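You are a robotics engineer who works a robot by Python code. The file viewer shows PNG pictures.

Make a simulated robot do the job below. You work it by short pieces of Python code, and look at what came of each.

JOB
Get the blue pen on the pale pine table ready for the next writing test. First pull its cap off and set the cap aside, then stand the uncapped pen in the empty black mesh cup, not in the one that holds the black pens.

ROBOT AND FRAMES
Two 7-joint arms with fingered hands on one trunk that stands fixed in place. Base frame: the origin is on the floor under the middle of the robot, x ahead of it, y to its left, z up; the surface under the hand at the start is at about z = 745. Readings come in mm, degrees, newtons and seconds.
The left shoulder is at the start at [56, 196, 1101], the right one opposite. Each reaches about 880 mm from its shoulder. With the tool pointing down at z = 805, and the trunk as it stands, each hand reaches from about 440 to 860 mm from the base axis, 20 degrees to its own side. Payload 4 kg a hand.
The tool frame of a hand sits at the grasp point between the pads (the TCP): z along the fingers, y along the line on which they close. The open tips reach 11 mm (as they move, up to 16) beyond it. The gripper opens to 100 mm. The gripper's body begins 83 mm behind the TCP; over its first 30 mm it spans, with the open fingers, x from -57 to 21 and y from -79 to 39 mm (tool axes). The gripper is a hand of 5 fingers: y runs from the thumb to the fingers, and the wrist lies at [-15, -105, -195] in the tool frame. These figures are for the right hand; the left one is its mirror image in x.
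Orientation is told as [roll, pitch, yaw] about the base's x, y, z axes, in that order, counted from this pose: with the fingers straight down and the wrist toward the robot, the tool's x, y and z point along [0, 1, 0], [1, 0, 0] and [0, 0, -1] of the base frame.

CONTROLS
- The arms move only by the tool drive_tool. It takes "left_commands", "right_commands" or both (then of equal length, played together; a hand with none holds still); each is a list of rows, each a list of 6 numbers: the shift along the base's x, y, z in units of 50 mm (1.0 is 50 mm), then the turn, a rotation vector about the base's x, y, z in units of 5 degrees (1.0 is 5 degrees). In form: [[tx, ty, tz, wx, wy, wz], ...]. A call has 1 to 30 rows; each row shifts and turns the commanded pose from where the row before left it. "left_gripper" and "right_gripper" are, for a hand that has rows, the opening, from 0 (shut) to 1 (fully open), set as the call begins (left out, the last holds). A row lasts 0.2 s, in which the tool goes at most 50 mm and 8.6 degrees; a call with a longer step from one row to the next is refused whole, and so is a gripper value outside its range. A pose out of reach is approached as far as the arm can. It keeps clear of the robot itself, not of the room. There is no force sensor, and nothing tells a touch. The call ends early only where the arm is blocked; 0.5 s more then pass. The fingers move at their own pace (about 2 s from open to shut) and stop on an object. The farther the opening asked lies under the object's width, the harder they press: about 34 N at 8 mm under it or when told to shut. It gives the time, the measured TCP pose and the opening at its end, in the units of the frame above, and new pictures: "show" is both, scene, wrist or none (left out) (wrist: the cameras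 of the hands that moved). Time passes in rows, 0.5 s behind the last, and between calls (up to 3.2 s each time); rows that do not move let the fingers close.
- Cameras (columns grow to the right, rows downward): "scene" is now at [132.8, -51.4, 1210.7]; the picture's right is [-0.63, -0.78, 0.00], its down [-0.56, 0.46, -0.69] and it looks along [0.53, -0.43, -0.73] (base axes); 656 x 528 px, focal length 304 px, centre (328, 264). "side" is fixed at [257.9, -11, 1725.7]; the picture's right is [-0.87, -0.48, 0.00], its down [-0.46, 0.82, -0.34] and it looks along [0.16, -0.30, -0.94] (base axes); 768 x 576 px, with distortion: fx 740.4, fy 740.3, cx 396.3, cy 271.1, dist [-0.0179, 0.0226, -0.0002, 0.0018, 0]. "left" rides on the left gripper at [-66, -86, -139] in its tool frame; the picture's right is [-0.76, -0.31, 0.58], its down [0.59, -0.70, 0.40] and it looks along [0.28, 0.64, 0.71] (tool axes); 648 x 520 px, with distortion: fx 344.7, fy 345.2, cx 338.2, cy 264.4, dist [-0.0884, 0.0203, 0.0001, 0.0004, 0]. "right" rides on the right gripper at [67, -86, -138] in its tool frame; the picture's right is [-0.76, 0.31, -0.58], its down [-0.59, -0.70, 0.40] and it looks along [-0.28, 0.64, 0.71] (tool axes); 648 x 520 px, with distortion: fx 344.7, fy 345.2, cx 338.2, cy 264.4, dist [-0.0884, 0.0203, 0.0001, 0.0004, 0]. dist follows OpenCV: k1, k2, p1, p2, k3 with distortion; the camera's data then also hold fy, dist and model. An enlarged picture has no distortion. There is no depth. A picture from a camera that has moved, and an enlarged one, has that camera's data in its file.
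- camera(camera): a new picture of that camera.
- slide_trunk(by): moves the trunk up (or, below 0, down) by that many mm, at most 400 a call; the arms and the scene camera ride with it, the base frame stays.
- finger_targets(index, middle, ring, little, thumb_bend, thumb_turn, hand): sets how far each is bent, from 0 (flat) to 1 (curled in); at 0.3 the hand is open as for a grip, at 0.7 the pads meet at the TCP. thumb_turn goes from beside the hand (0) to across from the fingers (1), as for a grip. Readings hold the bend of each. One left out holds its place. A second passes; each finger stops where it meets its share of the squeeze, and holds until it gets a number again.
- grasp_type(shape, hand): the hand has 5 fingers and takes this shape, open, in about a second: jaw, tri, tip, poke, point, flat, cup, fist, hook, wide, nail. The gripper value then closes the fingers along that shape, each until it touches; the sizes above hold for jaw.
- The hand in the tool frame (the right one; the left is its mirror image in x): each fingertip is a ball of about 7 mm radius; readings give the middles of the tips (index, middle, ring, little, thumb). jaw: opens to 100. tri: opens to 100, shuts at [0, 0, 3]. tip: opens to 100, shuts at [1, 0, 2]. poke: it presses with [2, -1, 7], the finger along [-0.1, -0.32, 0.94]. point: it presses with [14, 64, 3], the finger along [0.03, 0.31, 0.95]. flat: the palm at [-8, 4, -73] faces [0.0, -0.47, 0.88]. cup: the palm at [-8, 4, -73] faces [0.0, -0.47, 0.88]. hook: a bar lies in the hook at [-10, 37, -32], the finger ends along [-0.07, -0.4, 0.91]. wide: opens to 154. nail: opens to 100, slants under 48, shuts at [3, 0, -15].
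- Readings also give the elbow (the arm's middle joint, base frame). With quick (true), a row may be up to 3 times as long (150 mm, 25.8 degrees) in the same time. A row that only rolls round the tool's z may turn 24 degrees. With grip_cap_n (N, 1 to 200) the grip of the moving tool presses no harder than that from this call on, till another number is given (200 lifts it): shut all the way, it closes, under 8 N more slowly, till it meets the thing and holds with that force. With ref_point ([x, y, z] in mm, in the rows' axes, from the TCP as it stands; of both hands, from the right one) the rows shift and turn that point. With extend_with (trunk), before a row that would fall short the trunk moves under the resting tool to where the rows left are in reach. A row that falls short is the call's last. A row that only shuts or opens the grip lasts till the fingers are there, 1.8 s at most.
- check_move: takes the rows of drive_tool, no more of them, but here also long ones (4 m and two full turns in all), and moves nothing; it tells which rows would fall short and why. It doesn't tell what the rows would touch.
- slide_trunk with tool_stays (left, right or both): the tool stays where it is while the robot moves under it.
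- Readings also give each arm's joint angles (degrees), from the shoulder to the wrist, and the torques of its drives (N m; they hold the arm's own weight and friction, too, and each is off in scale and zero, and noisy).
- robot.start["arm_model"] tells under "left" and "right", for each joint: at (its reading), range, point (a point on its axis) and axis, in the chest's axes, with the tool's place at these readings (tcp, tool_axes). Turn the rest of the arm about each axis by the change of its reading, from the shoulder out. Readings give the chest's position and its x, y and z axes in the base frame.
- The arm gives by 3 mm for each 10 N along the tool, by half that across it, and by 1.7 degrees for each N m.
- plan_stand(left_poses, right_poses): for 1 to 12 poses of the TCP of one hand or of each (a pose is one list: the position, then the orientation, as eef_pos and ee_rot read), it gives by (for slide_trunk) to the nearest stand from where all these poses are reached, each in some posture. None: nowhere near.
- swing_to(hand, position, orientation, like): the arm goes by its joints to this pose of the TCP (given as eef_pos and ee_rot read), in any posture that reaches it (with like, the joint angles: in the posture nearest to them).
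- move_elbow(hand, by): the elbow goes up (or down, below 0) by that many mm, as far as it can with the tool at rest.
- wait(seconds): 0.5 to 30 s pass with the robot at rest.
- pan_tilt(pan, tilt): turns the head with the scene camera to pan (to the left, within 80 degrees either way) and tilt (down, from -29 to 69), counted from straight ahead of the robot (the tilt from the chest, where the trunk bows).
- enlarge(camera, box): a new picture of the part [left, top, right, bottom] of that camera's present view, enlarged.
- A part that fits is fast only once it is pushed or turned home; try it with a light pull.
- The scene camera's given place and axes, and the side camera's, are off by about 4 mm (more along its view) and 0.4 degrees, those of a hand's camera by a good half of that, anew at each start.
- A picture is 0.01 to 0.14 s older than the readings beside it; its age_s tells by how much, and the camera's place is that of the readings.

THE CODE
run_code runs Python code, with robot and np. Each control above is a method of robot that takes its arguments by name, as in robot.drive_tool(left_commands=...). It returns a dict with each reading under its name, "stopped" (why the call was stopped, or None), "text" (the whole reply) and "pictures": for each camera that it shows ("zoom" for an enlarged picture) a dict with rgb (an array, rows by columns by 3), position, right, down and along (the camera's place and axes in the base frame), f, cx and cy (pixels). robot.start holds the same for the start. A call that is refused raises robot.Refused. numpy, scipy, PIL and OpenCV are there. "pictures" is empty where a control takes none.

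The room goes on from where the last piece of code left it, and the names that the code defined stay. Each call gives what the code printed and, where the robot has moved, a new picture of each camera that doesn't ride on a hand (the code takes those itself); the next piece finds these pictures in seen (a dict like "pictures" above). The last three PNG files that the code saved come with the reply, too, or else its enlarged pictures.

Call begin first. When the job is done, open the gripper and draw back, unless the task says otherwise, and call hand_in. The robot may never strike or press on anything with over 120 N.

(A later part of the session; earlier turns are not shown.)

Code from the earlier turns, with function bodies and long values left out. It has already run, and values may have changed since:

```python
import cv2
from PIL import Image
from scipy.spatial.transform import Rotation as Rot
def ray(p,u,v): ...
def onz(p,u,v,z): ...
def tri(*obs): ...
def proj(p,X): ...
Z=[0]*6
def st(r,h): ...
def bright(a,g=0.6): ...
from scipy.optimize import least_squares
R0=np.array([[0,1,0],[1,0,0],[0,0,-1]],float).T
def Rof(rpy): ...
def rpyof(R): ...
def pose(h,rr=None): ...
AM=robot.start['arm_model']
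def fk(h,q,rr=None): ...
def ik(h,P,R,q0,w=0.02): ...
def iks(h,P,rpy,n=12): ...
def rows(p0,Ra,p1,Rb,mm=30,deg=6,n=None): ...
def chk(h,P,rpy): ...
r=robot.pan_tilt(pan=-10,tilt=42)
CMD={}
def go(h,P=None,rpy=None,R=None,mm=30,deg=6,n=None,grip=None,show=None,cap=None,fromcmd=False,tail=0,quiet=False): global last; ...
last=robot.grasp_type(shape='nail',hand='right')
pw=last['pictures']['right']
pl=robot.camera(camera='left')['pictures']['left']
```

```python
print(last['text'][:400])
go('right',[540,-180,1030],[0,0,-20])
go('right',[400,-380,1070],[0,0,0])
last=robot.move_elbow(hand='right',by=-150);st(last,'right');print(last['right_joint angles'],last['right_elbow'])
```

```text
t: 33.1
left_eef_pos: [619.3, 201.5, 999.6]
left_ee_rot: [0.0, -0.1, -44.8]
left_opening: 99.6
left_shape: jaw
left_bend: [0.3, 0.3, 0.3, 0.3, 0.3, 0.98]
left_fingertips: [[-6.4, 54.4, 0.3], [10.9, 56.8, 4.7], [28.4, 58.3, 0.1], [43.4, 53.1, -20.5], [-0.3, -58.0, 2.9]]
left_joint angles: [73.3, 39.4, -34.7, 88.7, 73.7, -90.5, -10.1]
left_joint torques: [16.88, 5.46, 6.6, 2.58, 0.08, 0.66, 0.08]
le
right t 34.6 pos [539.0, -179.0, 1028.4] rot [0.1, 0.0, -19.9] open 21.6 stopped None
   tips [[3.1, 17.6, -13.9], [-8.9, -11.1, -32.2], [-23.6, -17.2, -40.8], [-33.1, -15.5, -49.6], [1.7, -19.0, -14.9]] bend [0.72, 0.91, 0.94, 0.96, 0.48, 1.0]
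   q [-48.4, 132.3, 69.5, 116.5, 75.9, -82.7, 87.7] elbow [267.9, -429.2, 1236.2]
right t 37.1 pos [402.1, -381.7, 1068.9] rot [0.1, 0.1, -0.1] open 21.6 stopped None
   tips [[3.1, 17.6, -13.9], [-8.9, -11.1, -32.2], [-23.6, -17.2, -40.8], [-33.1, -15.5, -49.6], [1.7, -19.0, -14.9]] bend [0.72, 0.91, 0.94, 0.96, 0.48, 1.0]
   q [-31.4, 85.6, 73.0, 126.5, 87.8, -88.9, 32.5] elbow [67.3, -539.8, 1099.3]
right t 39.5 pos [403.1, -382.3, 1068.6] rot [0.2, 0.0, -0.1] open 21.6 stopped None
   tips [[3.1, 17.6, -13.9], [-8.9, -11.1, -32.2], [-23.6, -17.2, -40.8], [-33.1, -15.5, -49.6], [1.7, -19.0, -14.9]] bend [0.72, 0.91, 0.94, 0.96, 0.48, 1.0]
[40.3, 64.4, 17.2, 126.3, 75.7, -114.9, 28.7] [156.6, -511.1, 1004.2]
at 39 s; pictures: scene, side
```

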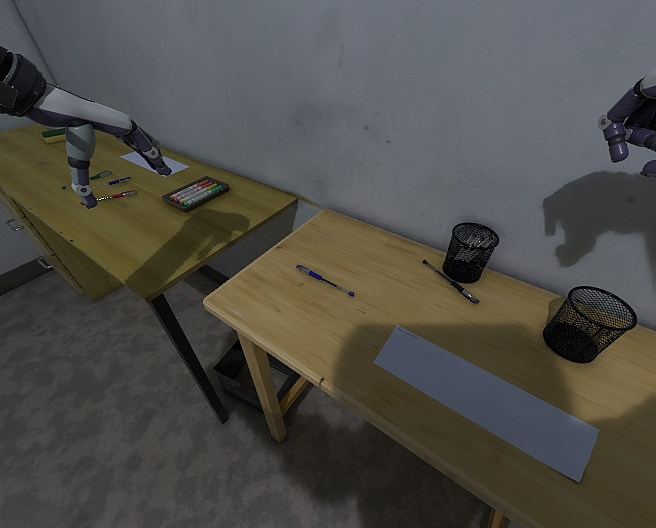

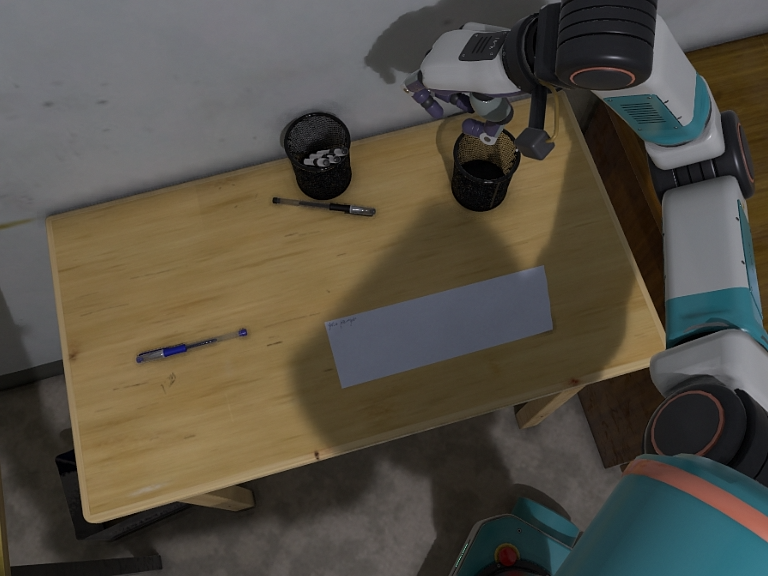

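```python
go('right',[520,-220,980],[0,0,-10])
chk('right',[608,-96,830],[0,0,-45])
if last['right_joint angles'][1]<85:
    go('right',[608,-96,830],[0,0,-45],show='wrist')
    pw=last['pictures']['right']
    pl=robot.camera(camera='left')['pictures']['left']
    Image.fromarray(pw['rgb']).save('r.png');Image.fromarray(pl['rgb']).save('l.png')
```

```text
right t 41.5 pos [518.0, -219.5, 982.0] rot [-0.2, 0.0, -9.7] open 21.6 stopped None
   tips [[3.1, 17.6, -13.9], [-8.9, -11.1, -32.2], [-23.6, -17.2, -40.8], [-33.1, -15.5, -49.6], [1.7, -19.0, -14.9]] bend [0.72, 0.91, 0.94, 0.96, 0.48, 1.0]
   q [70.6, 51.9, -43.1, 124.0, 53.0, -105.4, 60.3] elbow [270.0, -452.0, 1017.1]
every row is in reach
right fingertips at the last pose, as now bent (base frame): [[624.0, -107.0, 843.0], [595.0, -95.0, 862.0], [580.0, -100.0, 870.0], [574.0, -108.0, 878.0], [597.0, -81.0, 844.0]]
right t 43.7 pos [608.8, -97.2, 828.6] rot [0.2, 0.0, -45.2] open 21.6 stopped None
   tips [[3.1, 17.6, -13.9], [-8.9, -11.1, -32.2], [-23.6, -17.2, -40.8], [-33.1, -15.5, -49.6], [1.7, -19.0, -14.9]] bend [0.72, 0.91, 0.94, 0.96, 0.48, 1.0]
   q [71.0, 22.0, -67.1, 92.6, 28.3, -110.8, 97.1] elbow [358.3, -299.6, 967.1]
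at 44 s; pictures: scene, side, r.png, l.png
```

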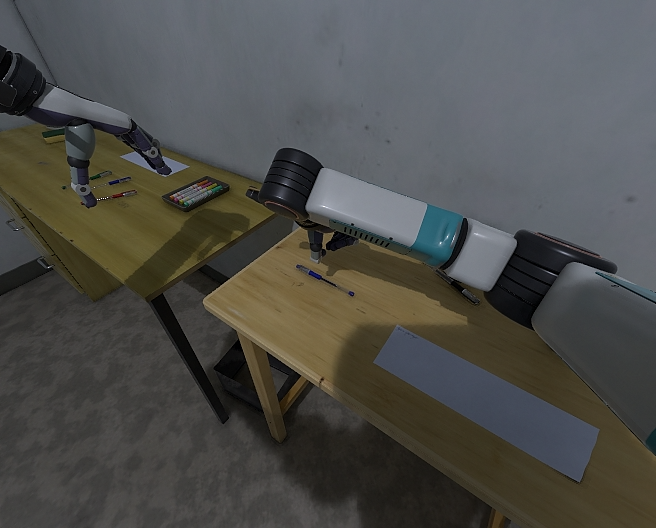

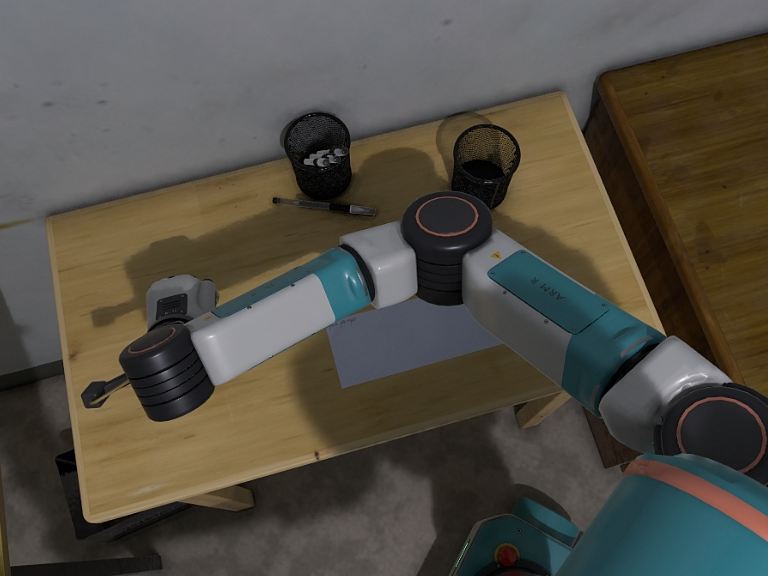

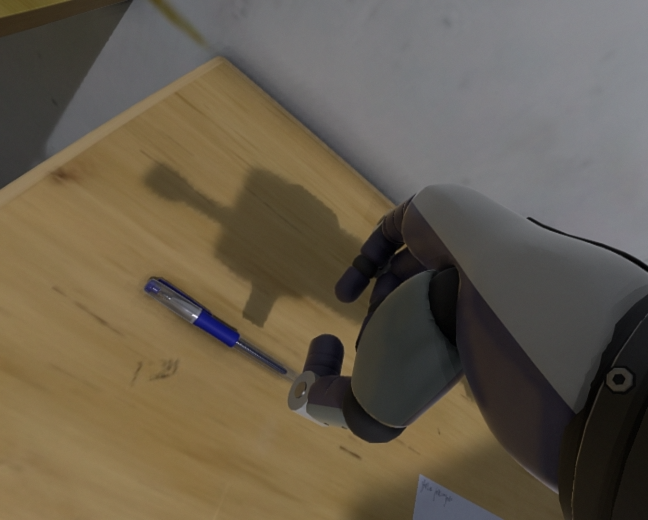

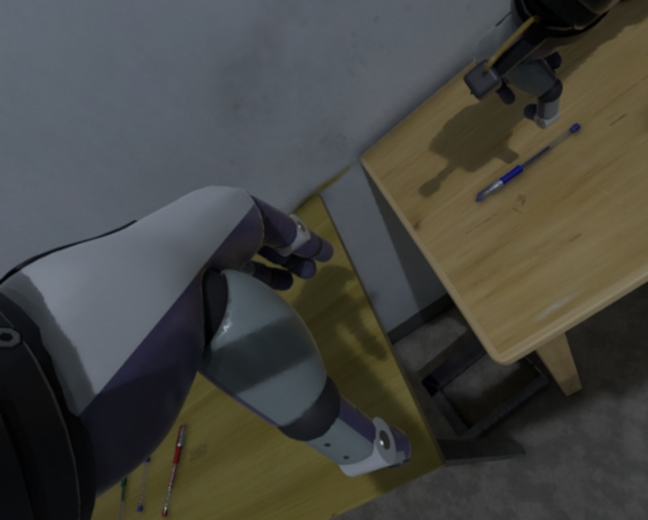

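```python
last=robot.move_elbow(hand='right',by=80);st(last,'right');print(last['right_joint angles'],last['right_elbow'])
def zoom(cam,X=None,half=60,uv=None,name=None,marks=(),g=0.7):
    p=robot.camera(camera=cam)['pictures'][cam]
    u,v=proj(p,X) if uv is None else uv
    H,W=p['rgb'].shape[:2];hw=half;hh=half*H/W
    u=min(max(u,hw),W-hw);v=min(max(v,hh),H-hh)
    z=robot.enlarge(camera=cam,box=[int(u-hw),int(v-hh),int(u+hw),int(v+hh)])['pictures']['zoom']
    im=bright(z['rgb'],g).copy()
    for m in marks:
        a=proj(z,m);cv2.drawMarker(im,(int(round(a[0])),int(round(a[1]))),(255,0,0),cv2.MARKER_CROSS,8,1)
    z['im']=im
    if name: Image.fromarray(im).save(name)
    return z
def tips(h,rr=None):
    rr=rr or last
    p,R=pose(h,rr);return [p+R@np.array(t) for t in rr[h+'_fingertips']]
T=tips('right')
za=zoom('right',uv=(255,335),half=125,name='a.png',marks=[T[0],T[4]])
zb=zoom('left',uv=(528,150),half=70,name='b.png',marks=[T[0],T[4]])
zc2=zoom('scene',uv=(325,275),half=55,name='c.png',marks=[T[0],T[4]])
```

```text
right t 44.8 pos [610.6, -97.6, 828.2] rot [0.1, 0.0, -45.3] open 21.6 stopped None
   tips [[3.1, 17.6, -13.9], [-8.9, -11.1, -32.2], [-23.6, -17.2, -40.8], [-33.1, -15.5, -49.6], [1.7, -19.0, -14.9]] bend [0.72, 0.91, 0.94, 0.96, 0.48, 1.0]
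[87.1, 25.1, -89.1, 92.6, 46.5, -101.1, 110.4] [377.9, -312.7, 1044.5]
at 45 s; pictures: scene, side, a.png, b.png, c.png
```

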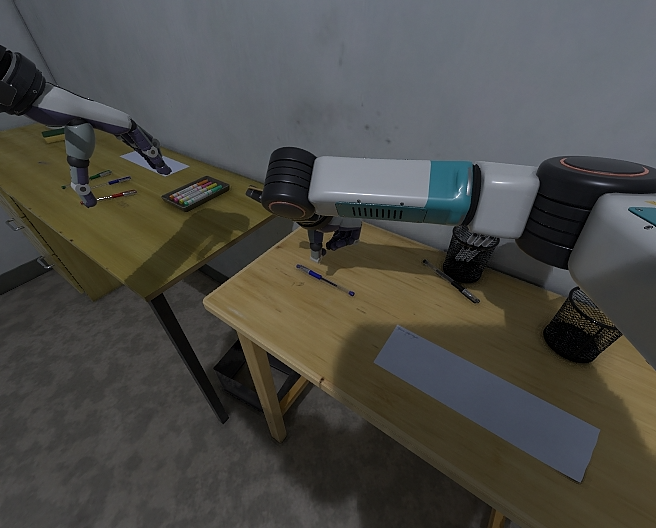

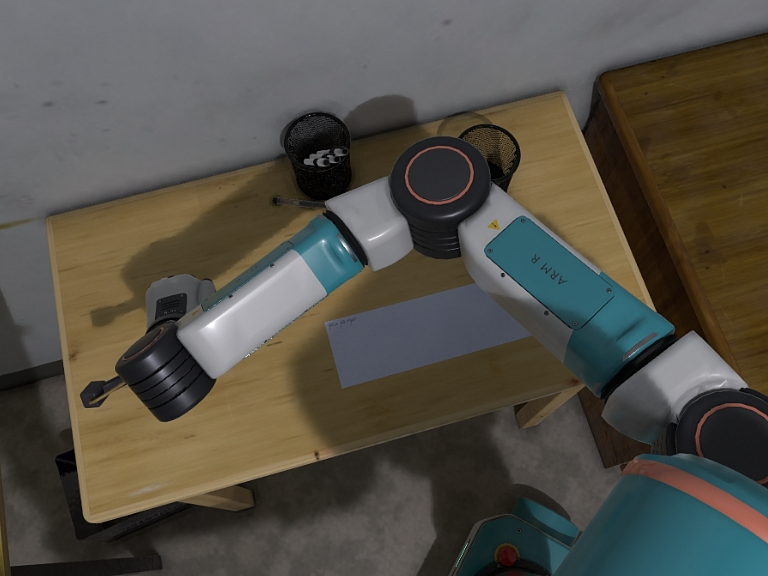

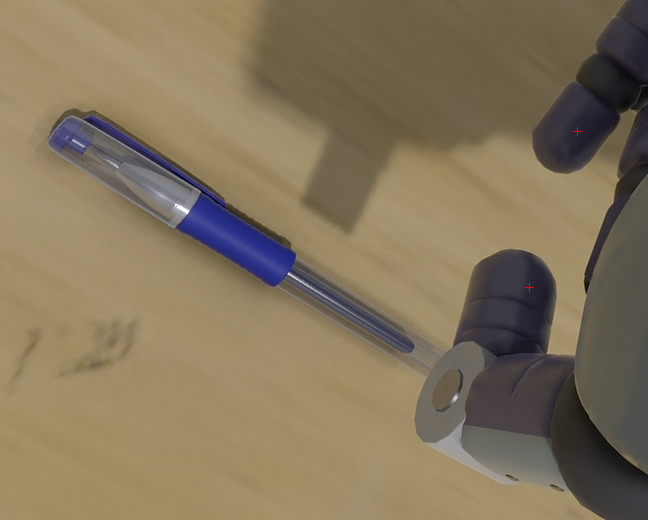

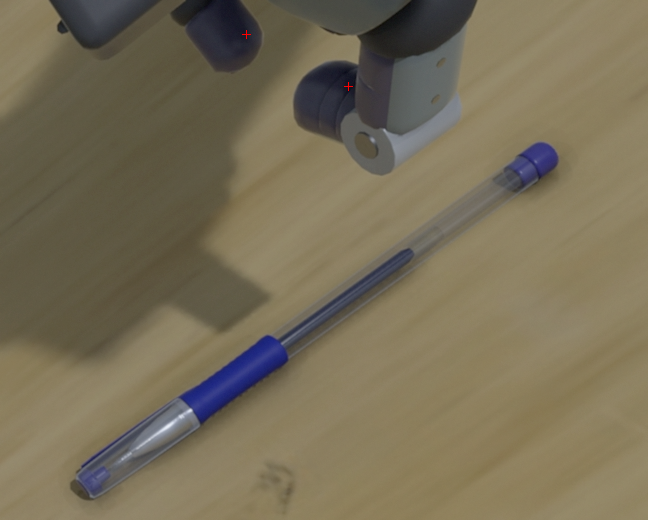

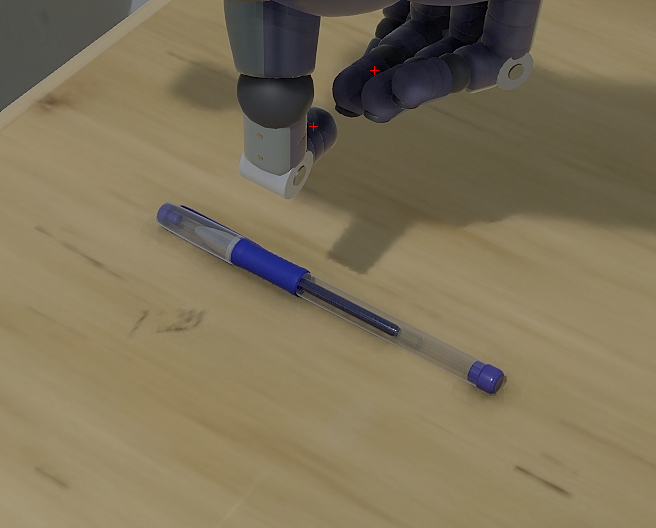

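```python
for n,a,b,c in [('captip',(58,127),(80,489),(160,209)),('capmouth',(188,210),(191,411),(238,251)),('gripend',(285,269),(278,349),(302,281))]:
    print(n,tri((za,*a),(zb,*b),(zc2,*c)),tri((za,*a),(zb,*b)),onz(za,*a,750),onz(zb,*b,750),onz(zc2,*c,750))
print('inkend',tri((za,412,347),(zb,412,254),(zc2,399,332)),onz(za,412,347,750),onz(zb,412,254,750))
print('end',tri((zb,554,152),(zc2,502,382)),onz(zb,554,152,750),onz(zc2,502,382,750))
print('index',T[0],tri((za,565,140),(zb,229,42)))
print('thumb',T[4],tri((za,513,291),(zb,327,96),(zc2,315,128)),tri((za,513,291),(zb,327,96)))
```

```text
captip (array([675. , -34.5, 746.7]), [2.5, 3.1, 0.8]) (array([674.6, -34.2, 748.6]), [2.7, 2.7]) [671.2 -34.1 750. ] [676.9 -33.4 750. ] [670.4 -33.9 750. ]
capmouth (array([648.2, -61.1, 745.5]), [1.8, 2.7, 1.1]) (array([646.5, -57.7, 753. ]), [1.9, 1.9]) [645.4 -59.1 750. ] [649.4 -59.4 750. ] [642.  -60.3 750. ]
gripend (array([627.8, -82. , 745.2]), [1.9, 2.4, 0.6]) (array([626.3, -77.3, 753.5]), [1.8, 1.8]) [625.2 -79.5 750. ] [628.9 -79.2 750. ] [622.  -81.4 750. ]
inkend (array([ 597.8, -112.9,  743.2]), [1.8, 2.4, 0.8]) [ 596.  -108.8  750. ] [ 598.8 -108.   750. ]
end (array([ 569.8, -145.1,  740.4]), [0.7, 0.7]) [ 568.8 -137.2  750. ] [ 560.7 -142.   750. ]
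index [ 625.2 -107.9  842.1] (array([617.8, -77.8, 869.5]), [0.9, 0.9])
thumb [598.4 -82.9 843.1] (array([600.9, -82.9, 840.3]), [2.5, 2.4, 0.9]) (array([598.6, -70.3, 854.7]), [0.8, 0.8])
at 45 s; pictures: none, as the robot has not moved
```

```python
go('right',[610,-98,775],[0,0,-44.7],mm=15)
go('right',[610,-98,755],[0,0,-44.7],mm=8)
print(last['right_joint torques'])
def views(X,h='right',marks=None,halves=(90,45,30)):
    global za,zb,zc2
    T=tips(h);m=[T[0],T[4]] if marks is None else marks
    za=zoom('right',X,half=halves[0],name='a.png',marks=m)
    zb=zoom('left',X,half=halves[1],name='b.png',marks=m)
    zc2=zoom('scene',X,half=halves[2],name='c.png',marks=m)
views([611,-96,755],halves=(90,54,54))
```

```text
right t 46.0 pos [607.4, -96.7, 774.9] rot [-0.1, 0.2, -44.6] open 21.6 stopped None
   tips [[3.1, 17.6, -13.9], [-8.9, -11.1, -32.2], [-23.6, -17.2, -40.8], [-33.1, -15.5, -49.6], [1.7, -19.0, -14.9]] bend [0.72, 0.91, 0.94, 0.96, 0.48, 1.0]
   q [82.7, 24.2, -92.0, 89.8, 42.7, -96.3, 112.0] elbow [370.5, -308.9, 1020.6]
right t 47.0 pos [610.7, -98.4, 755.0] rot [-0.1, 0.1, -44.6] open 21.6 stopped None
   tips [[3.1, 17.6, -13.9], [-8.9, -11.1, -32.2], [-23.6, -17.2, -40.8], [-33.1, -15.5, -49.6], [1.7, -19.0, -14.9]] bend [0.72, 0.91, 0.94, 0.96, 0.48, 1.0]
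   q [81.0, 23.7, -92.5, 87.8, 41.2, -94.3, 111.9] elbow [372.3, -305.3, 1009.2]
[16.56, -0.6, 5.44, 1.45, -0.57, -0.1, 0.04]
at 47 s; pictures: scene, side, a.png, b.png, c.png
```

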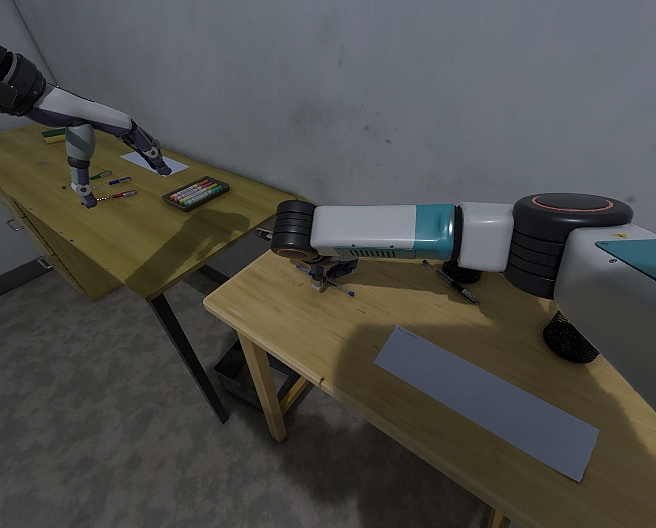

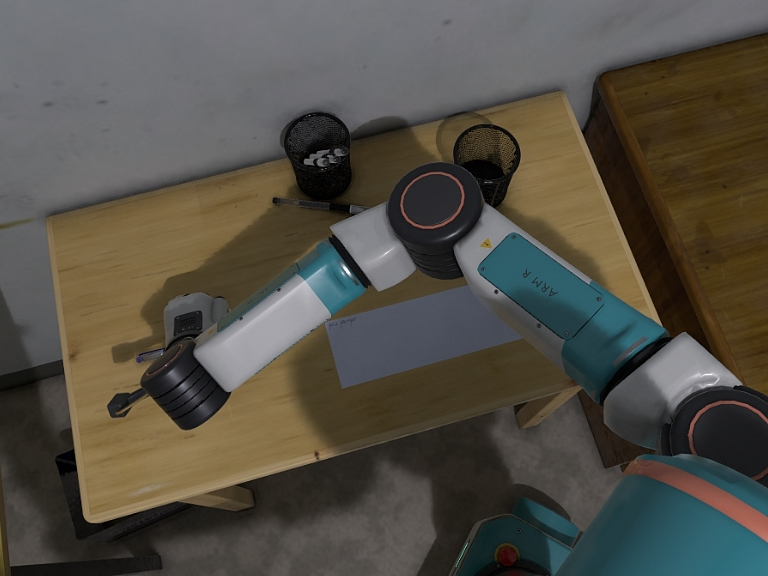

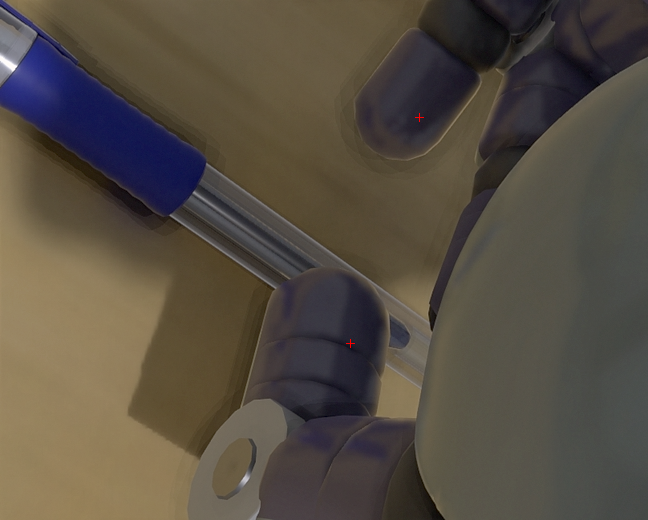

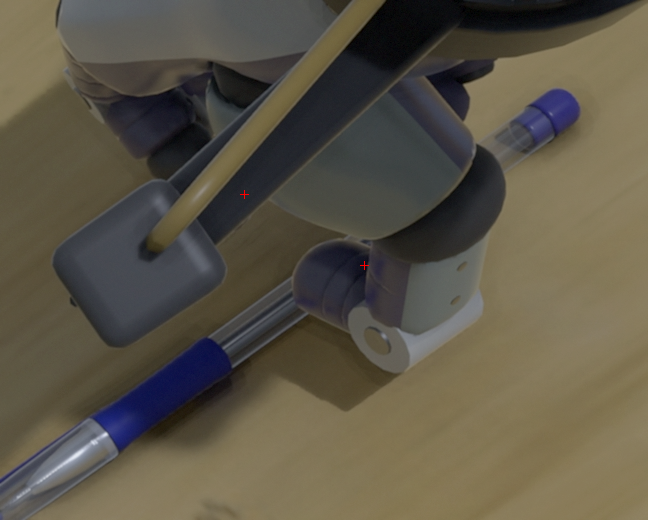

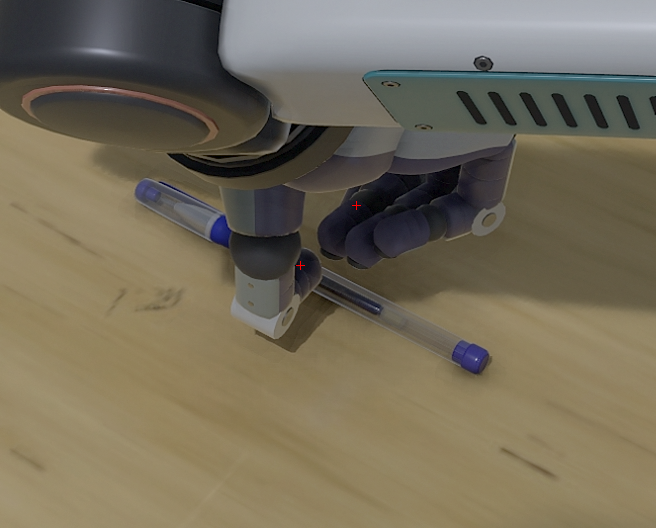

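```python
p,R=pose('right')
for uv in [(188,190),(403,338),(18,62)]:
    for z in (748,750):
        print(uv,z,R.T@(onz(za,*uv,z)-p),R.T@(onz(za,uv[0]+16,uv[1]+8,z)-p))
go('right',[610,-98,744],[0,0,-44.7],mm=5)
print(last['right_joint torques'])
views([611,-96,752],halves=(90,54,54))
```

```text
(188, 190) 748 [22.9 -1.3  7. ] [20.2 -0.9  7. ]
(188, 190) 750 [23.5 -2.4  5. ] [20.8 -2.1  5. ]
(403, 338) 748 [-17.7  -1.4   7. ] [-20.8  -1.    7. ]
(403, 338) 750 [-16.6  -2.6   5. ] [-19.6  -2.2   5. ]
(18, 62) 748 [52.3  0.2  6.9] [50.   0.6  6.9]
(18, 62) 750 [52.5 -1.   4.9] [50.2 -0.6  4.9]
right t 48.0 pos [609.2, -96.5, 744.4] rot [0.2, -0.3, -44.7] open 21.6 stopped None
   tips [[3.1, 17.6, -13.9], [-8.9, -11.1, -32.2], [-23.6, -17.2, -40.8], [-33.1, -15.5, -49.6], [1.7, -19.0, -14.9]] bend [0.72, 0.91, 0.94, 0.96, 0.48, 1.0]
   q [79.9, 23.5, -93.0, 87.5, 39.8, -93.6, 112.7] elbow [366.9, -305.6, 1006.1]
[16.22, 0.62, 5.41, 1.9, -0.57, -0.3, 0.11]
at 48 s; pictures: scene, side, a.png, b.png, c.png
```

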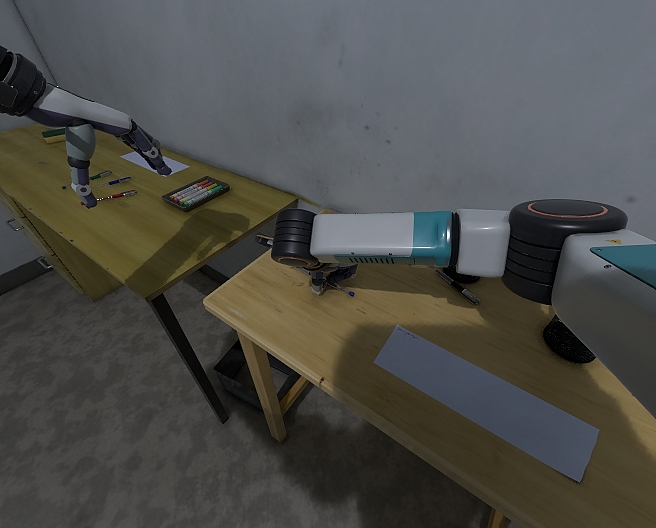

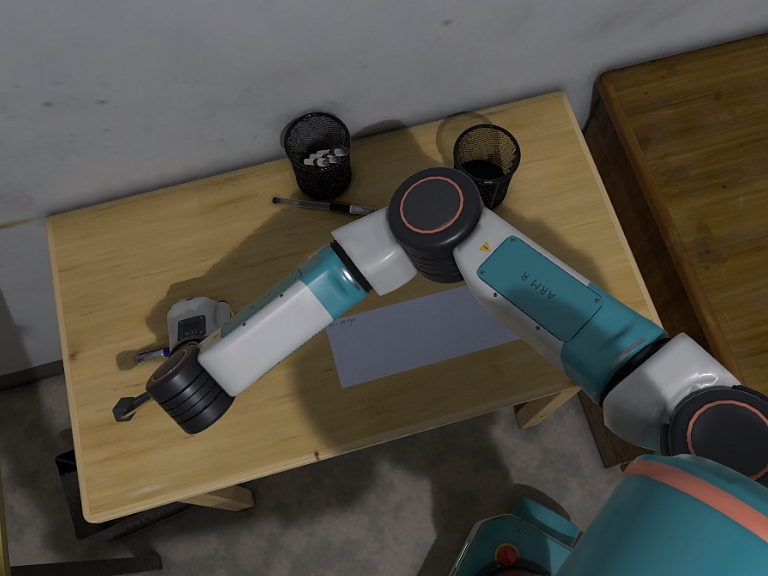

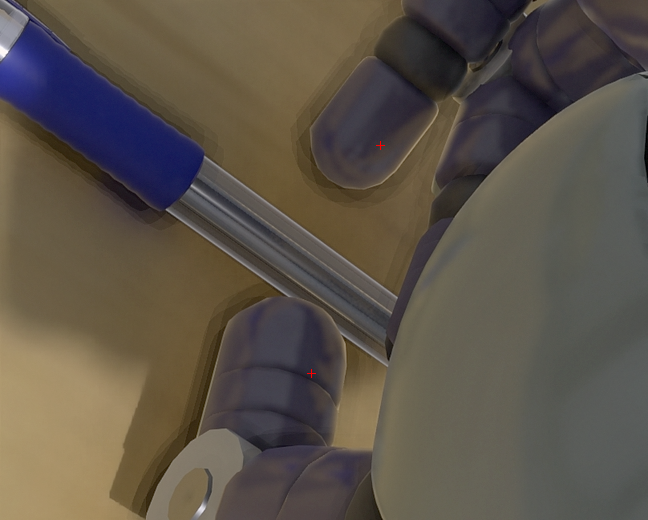

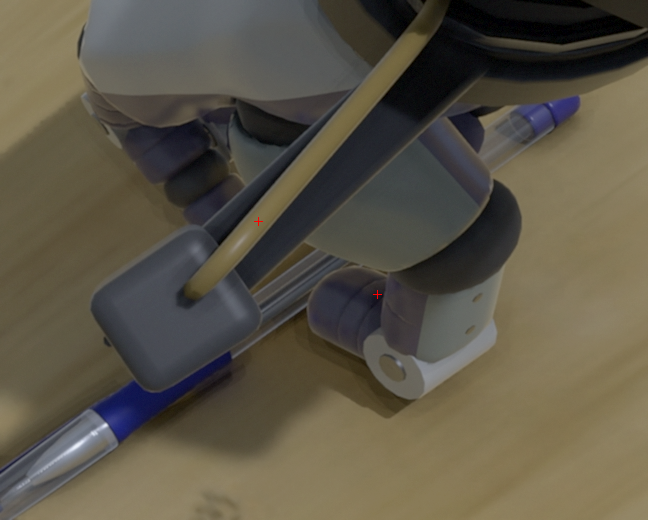

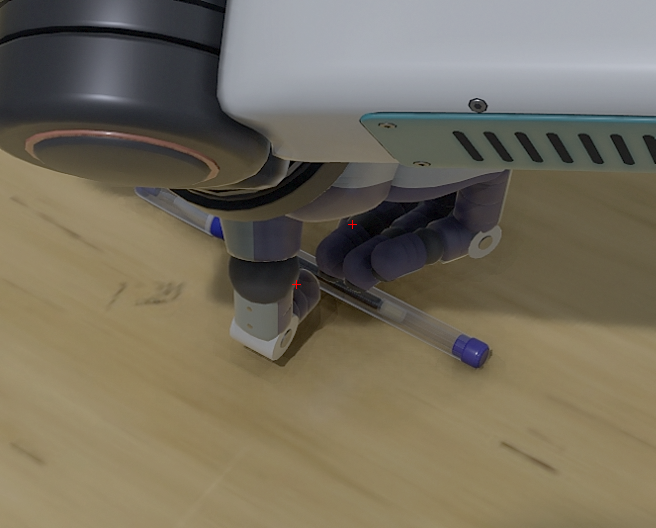

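```python
def rel(h,d,w=(0,0,0),n=1,tail=0,**kw):
    global last
    last=robot.drive_tool(**{h+'_commands':[list(map(float,np.r_[np.array(d)/n/50,np.array(w)/n/5]))]*n+[Z]*tail},**kw)
    print(h,last[h+'_eef_pos'],last[h+'_ee_rot'],'op',last[h+'_opening'],'tq',last[h+'_joint torques'],'tips',last[h+'_fingertips'][0],last[h+'_fingertips'][4],last['stopped'])
    return last
for i in range(4):
    rel('right',[0,0,-1.5])
views([611,-96,752],halves=(90,54,54))
```

```text
right [610.2, -97.6, 742.9] [0.2, -0.3, -44.7] op 21.6 tq [16.61, -0.42, 5.45, 1.52, -0.6, -0.17, 0.13] tips [3.1, 17.6, -13.9] [1.7, -19.0, -14.9] None
right [609.0, -97.7, 740.0] [0.2, -0.3, -44.7] op 21.6 tq [16.35, 0.5, 5.32, 1.75, -0.55, -0.13, 0.04] tips [3.1, 17.6, -13.9] [1.7, -19.0, -14.9] None
right [608.8, -96.8, 740.9] [0.2, -0.3, -44.7] op 21.6 tq [15.89, -0.17, 5.68, 1.88, -0.68, -0.33, 0.12] tips [3.1, 17.6, -13.9] [1.7, -19.0, -14.9] None
right [610.1, -97.5, 738.7] [0.2, -0.3, -44.7] op 22.0 tq [15.87, -0.11, 5.25, 1.43, -0.52, -0.06, 0.09] tips [3.1, 17.6, -13.9] [1.7, -19.0, -14.9] None
at 50 s; pictures: scene, side, a.png, b.png, c.png
```

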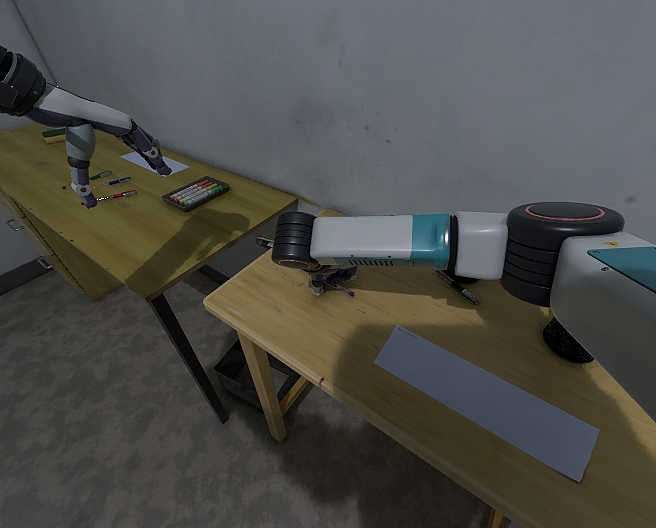

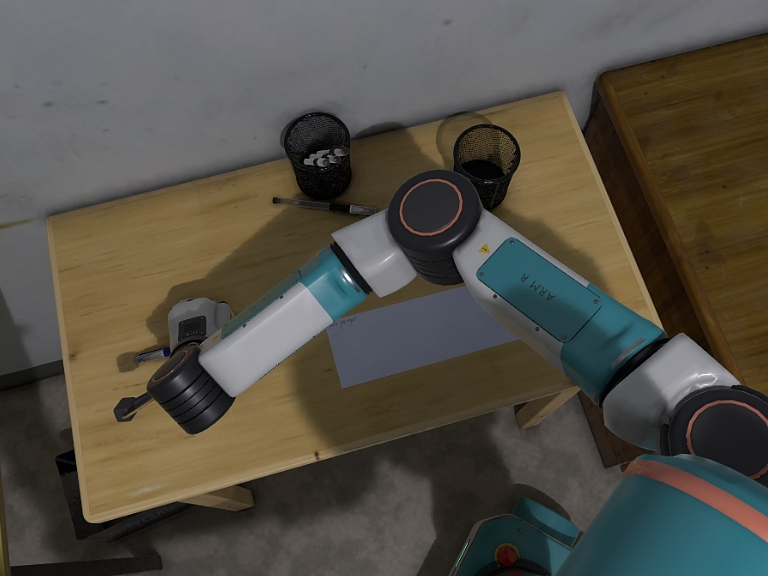

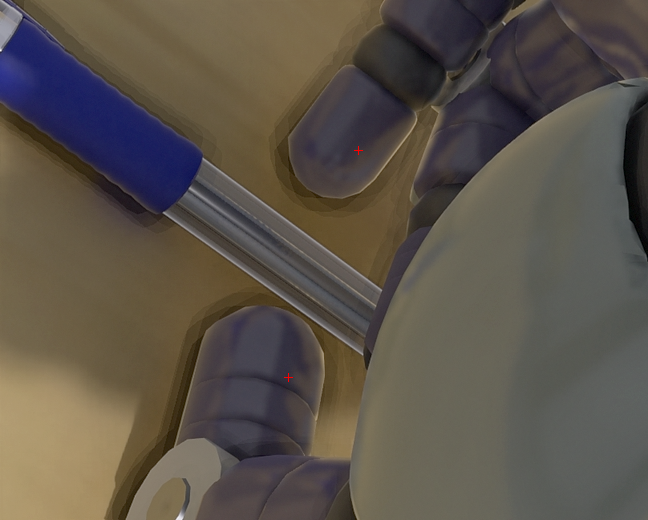

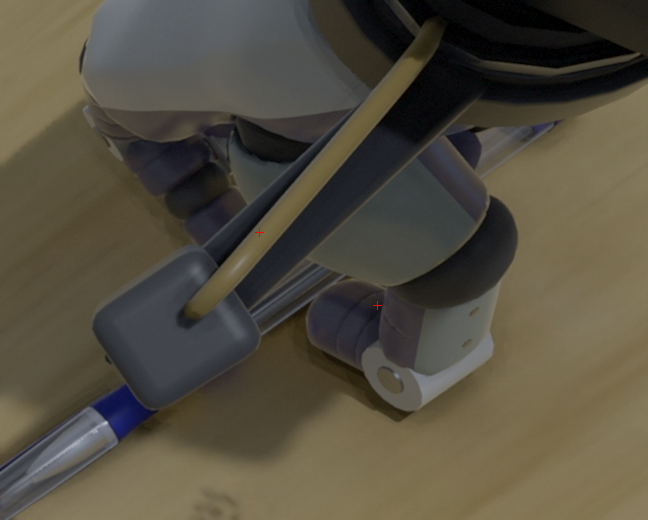

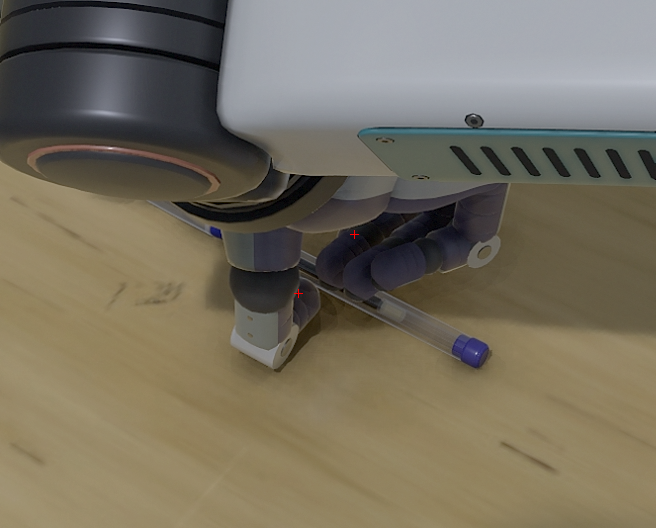

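```python
rel('right',[0,0,-1.5],tail=1)
rel('right',[0,0,0])
```

```text
right [610.0, -98.0, 738.2] [0.3, -0.4, -44.7] op 22.0 tq [14.65, -0.2, 4.48, 1.75, -0.32, -0.04, 0.05] tips [3.4, 18.5, -14.7] [1.7, -19.0, -14.9] None
right [609.9, -97.8, 738.3] [0.3, -0.4, -44.7] op 22.1 tq [15.24, 0.29, 4.82, 1.43, -0.33, -0.13, 0.08] tips [3.4, 18.5, -14.7] [1.7, -19.0, -14.9] None
at 51 s; pictures: scene, side
```

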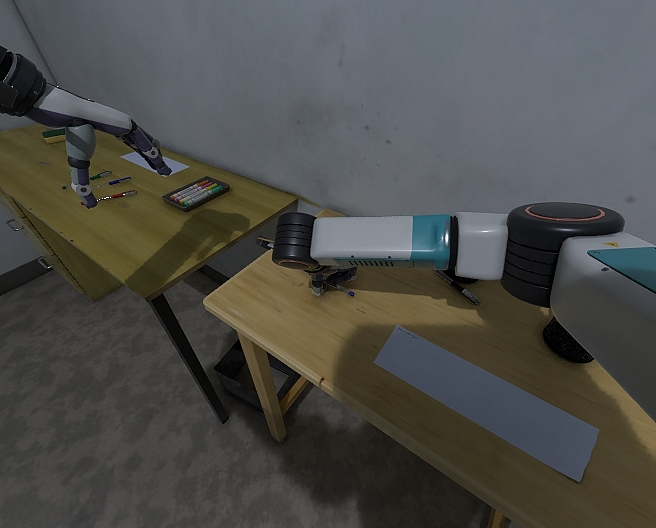

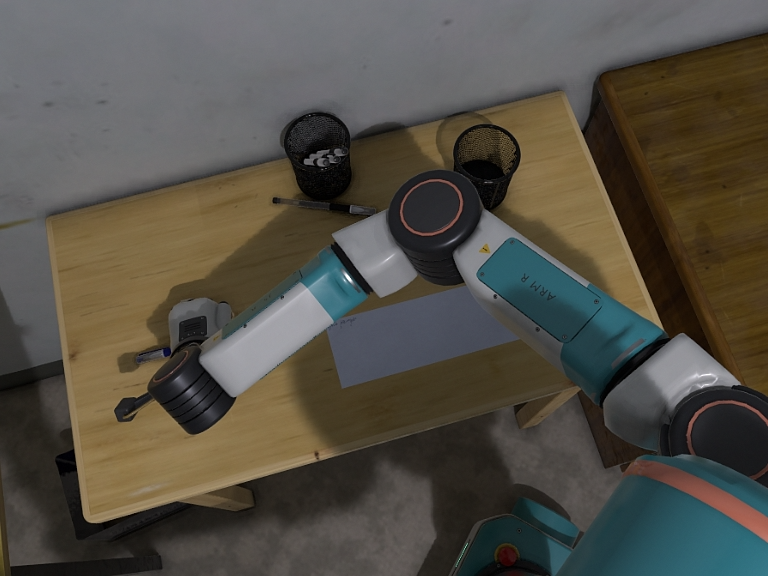

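```python
rel('right',[0,0,0],tail=5,right_gripper=0,grip_cap_n=5)
views([611,-96,752],halves=(120,54,54))
```

```text
right [611.7, -98.2, 737.0] [0.2, -0.3, -44.7] op 3.0 tq [16.33, 0.16, 5.21, 1.92, -0.47, -0.16, 0.06] tips [5.4, 7.1, -15.5] [2.9, -9.5, -15.9] None
at 53 s; pictures: scene, side, a.png, b.png, c.png
```

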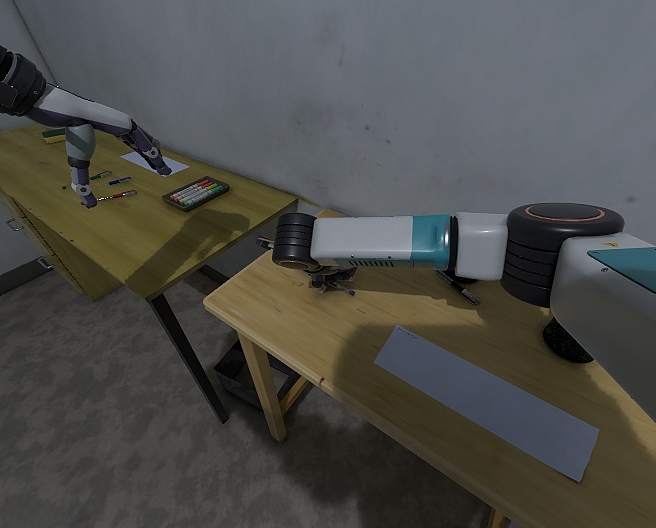

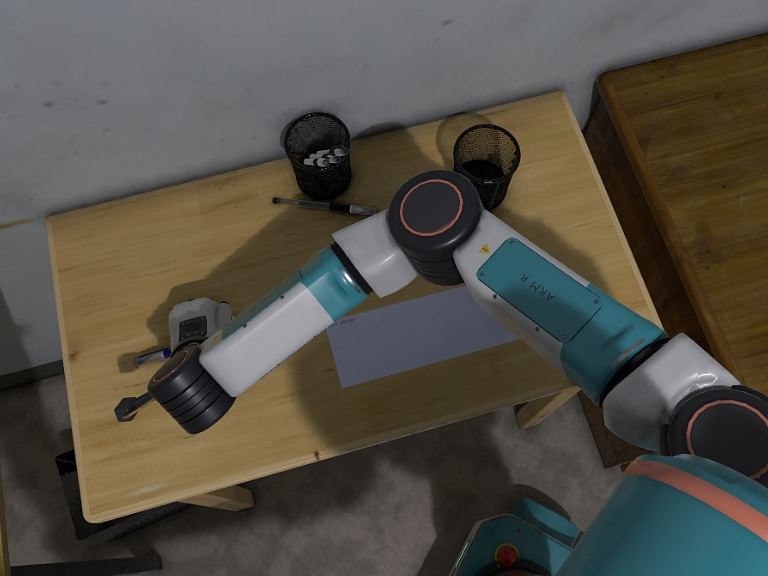

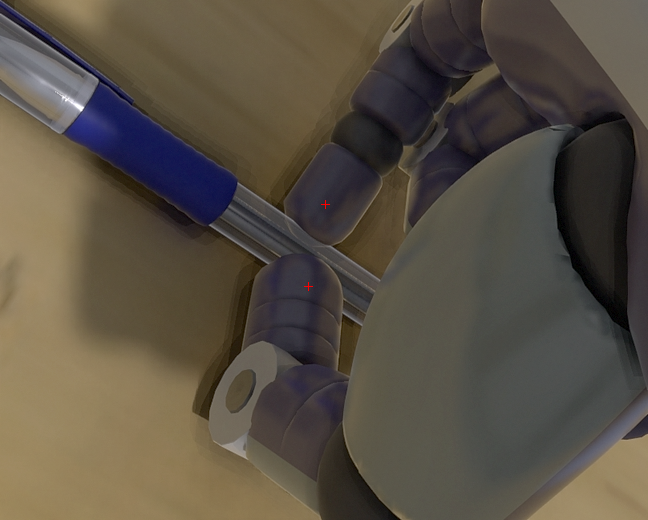

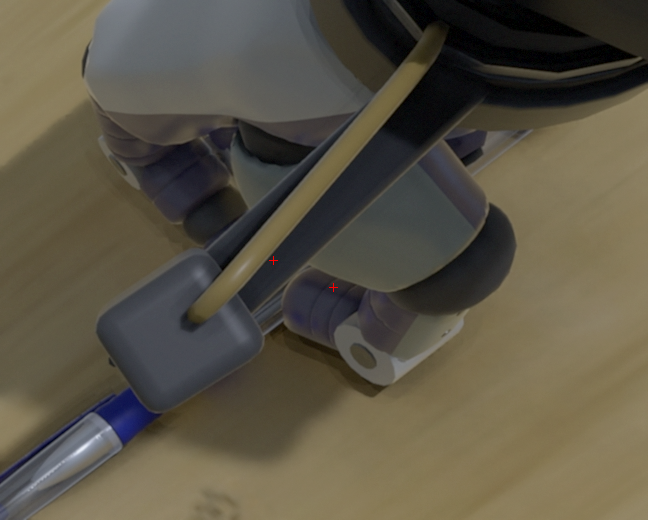

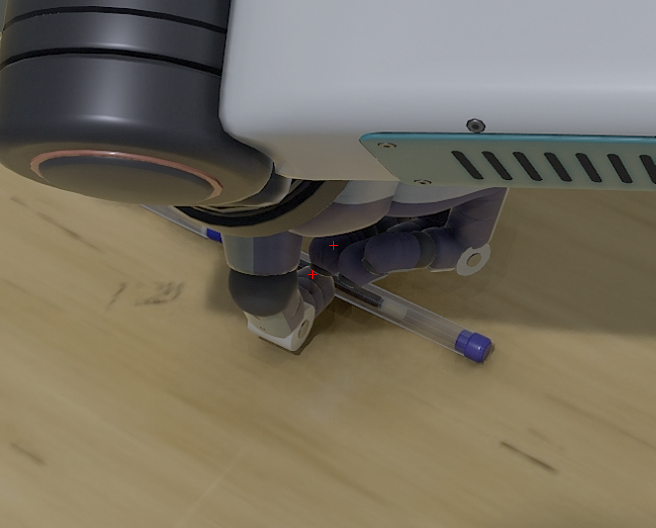

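```python
rel('right',[0,0,16],n=2,tail=1)
views([611,-96,768],halves=(120,54,54))
```

```text
right [610.0, -98.3, 752.4] [0.3, -0.2, -44.7] op 2.9 tq [17.17, 0.23, 5.72, 1.41, -0.58, -0.21, 0.06] tips [5.4, 7.1, -15.5] [1.7, -9.1, -15.1] None
at 54 s; pictures: scene, side, a.png, b.png, c.png
```

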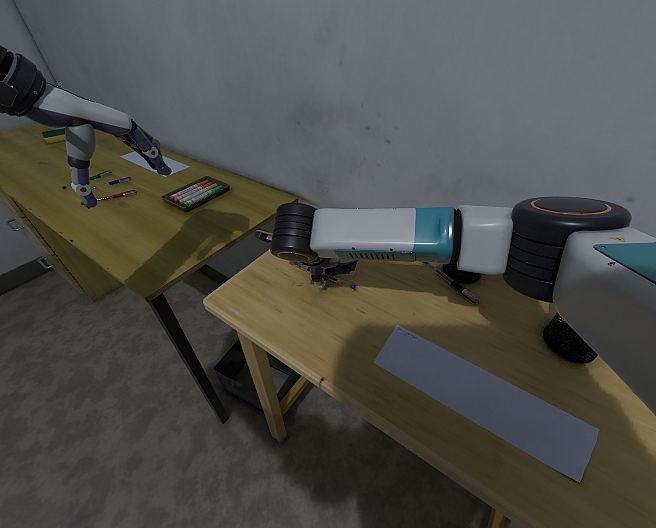

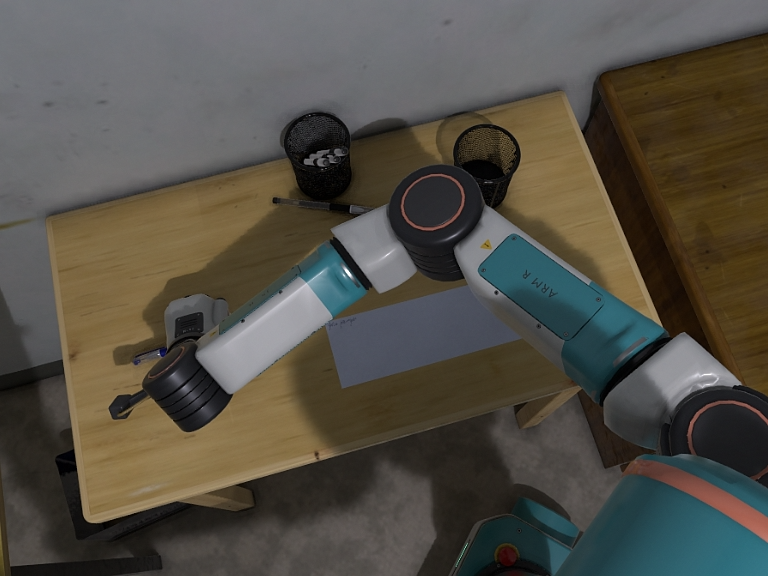

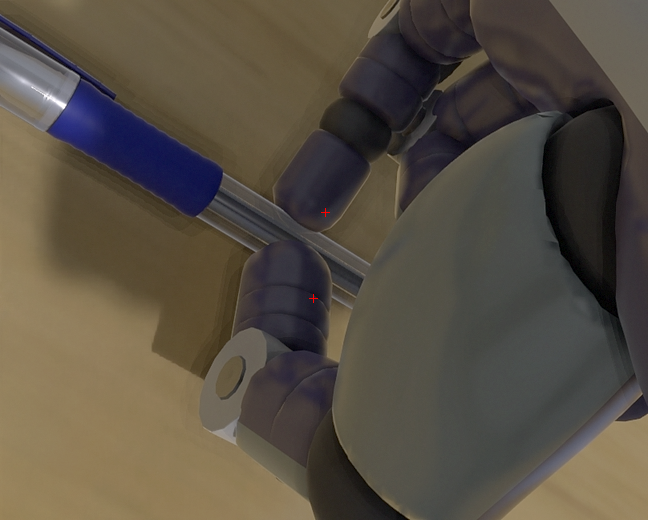

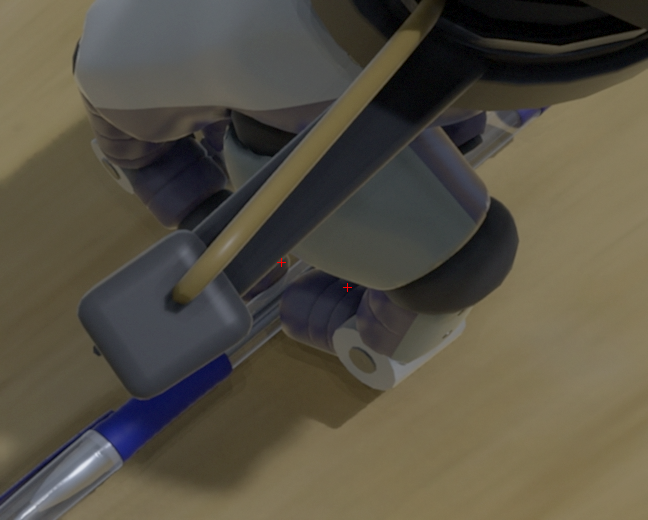

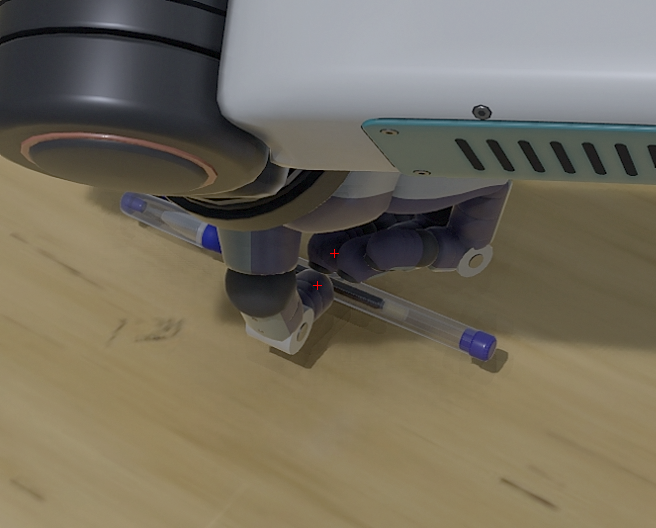

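```python
def Rax(x,z):
    z=np.array(z,float);z/=np.linalg.norm(z);x=np.array(x,float);x=x-z*(x@z);x/=np.linalg.norm(x)
    return np.array([x,np.cross(z,x),z]).T
print(R0, np.cross(R0[:,2],R0[:,0]))
iks('right',[545,-95,870],[0,0,-20],n=4)
iks('left',[570,-28,880],[0,-70,-20],n=6)
print(Rof([0,-70,-20]).round(2)*10)
iks('left',[590,40,880],[0,-70,-20],n=3)
iks('right',[387,-494,880],[0,0,0],n=4)
iks('right',[387,-494,880],[0,0,-30],n=4)
chk('left',[560,130,920],[0,-70,-20])
```

```text
[[ 0.  1.  0.]
 [ 1.  0.  0.]
 [ 0.  0. -1.]] [ 1. -0.  0.]
right [545, -95, 870] [0, 0, -20] q [ 101.    36.1 -101.2  115.3   52.7  -87.9  102.7] elbow [ 351.3 -374.  1116.9] first
right [545, -95, 870] [0, 0, -20] q [ 107.8   34.6 -109.2  115.3 -124.1   82.9  -73.6] elbow [ 352.1 -367.  1148.3] 
left [570, -28, 880] [0, -70, -20] q [ 24.   22.2 -48.2 111.  -71.  -32.4  90. ] elbow [171.4 305.  795.6] first
left [570, -28, 880] [0, -70, -20] q [ 27.9  25.1 -53.3 111.  109.7  37.1 -87.2] elbow [188.1 319.8 808.1] 
[[ 3.4  3.2  8.8]
 [ 9.4 -1.2 -3.2]
 [ 0.   9.4 -3.4]]
left [590, 40, 880] [0, -70, -20] q [ 14.2  18.5 -27.7 111.2 -67.4 -12.9  84. ] elbow [124.6 291.5 777.6] first
left [590, 40, 880] [0, -70, -20] q [ 25.9  32.6 -46.4 111.2 107.8  30.9 -78.5] elbow [174.  362.4 823.6] 
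right [387, -494, 880] [0, 0, 0] q [ 64.  111.9 -71.9 119.3  85.4 -36.7  14.1] elbow [ -23.  -525.3 1165. ] first
right [387, -494, 880] [0, 0, 0] q [  6.1 132.6 -45.4 119.3  29.6   3.4  88.8] elbow [  81.2 -463.5 1317.8] 
right [387, -494, 880] [0, 0, 0] q [126.4   6.  114.7 119.3 108.9  73.4  50.2] elbow [ 357.6 -259.5 1257.2] 
right [387, -494, 880] [0, 0, -30] q [ 56.2 110.3 -64.2 127.3  57.  -51.7  67.4] elbow [  -5.4 -527.4 1173.1] first
right [387, -494, 880] [0, 0, -30] q [123.8  -4.1 115.4 127.3 123.5  60.4  72.3] elbow [ 369.6 -198.7 1245.9] 
right [387, -494, 880] [0, 0, -30] q [  44.6  112.7  -56.3  127.4 -123.3   47.3 -108.8] elbow [   3.3 -522.4 1198.8] 
every row is in reach
left fingertips at the last pose, as now bent (base frame): [[575.0, 117.0, 971.0], [585.0, 131.0, 971.0], [587.0, 148.0, 974.0], [573.0, 169.0, 977.0], [543.0, 135.0, 863.0]]
at 54 s; pictures: scene, side
```

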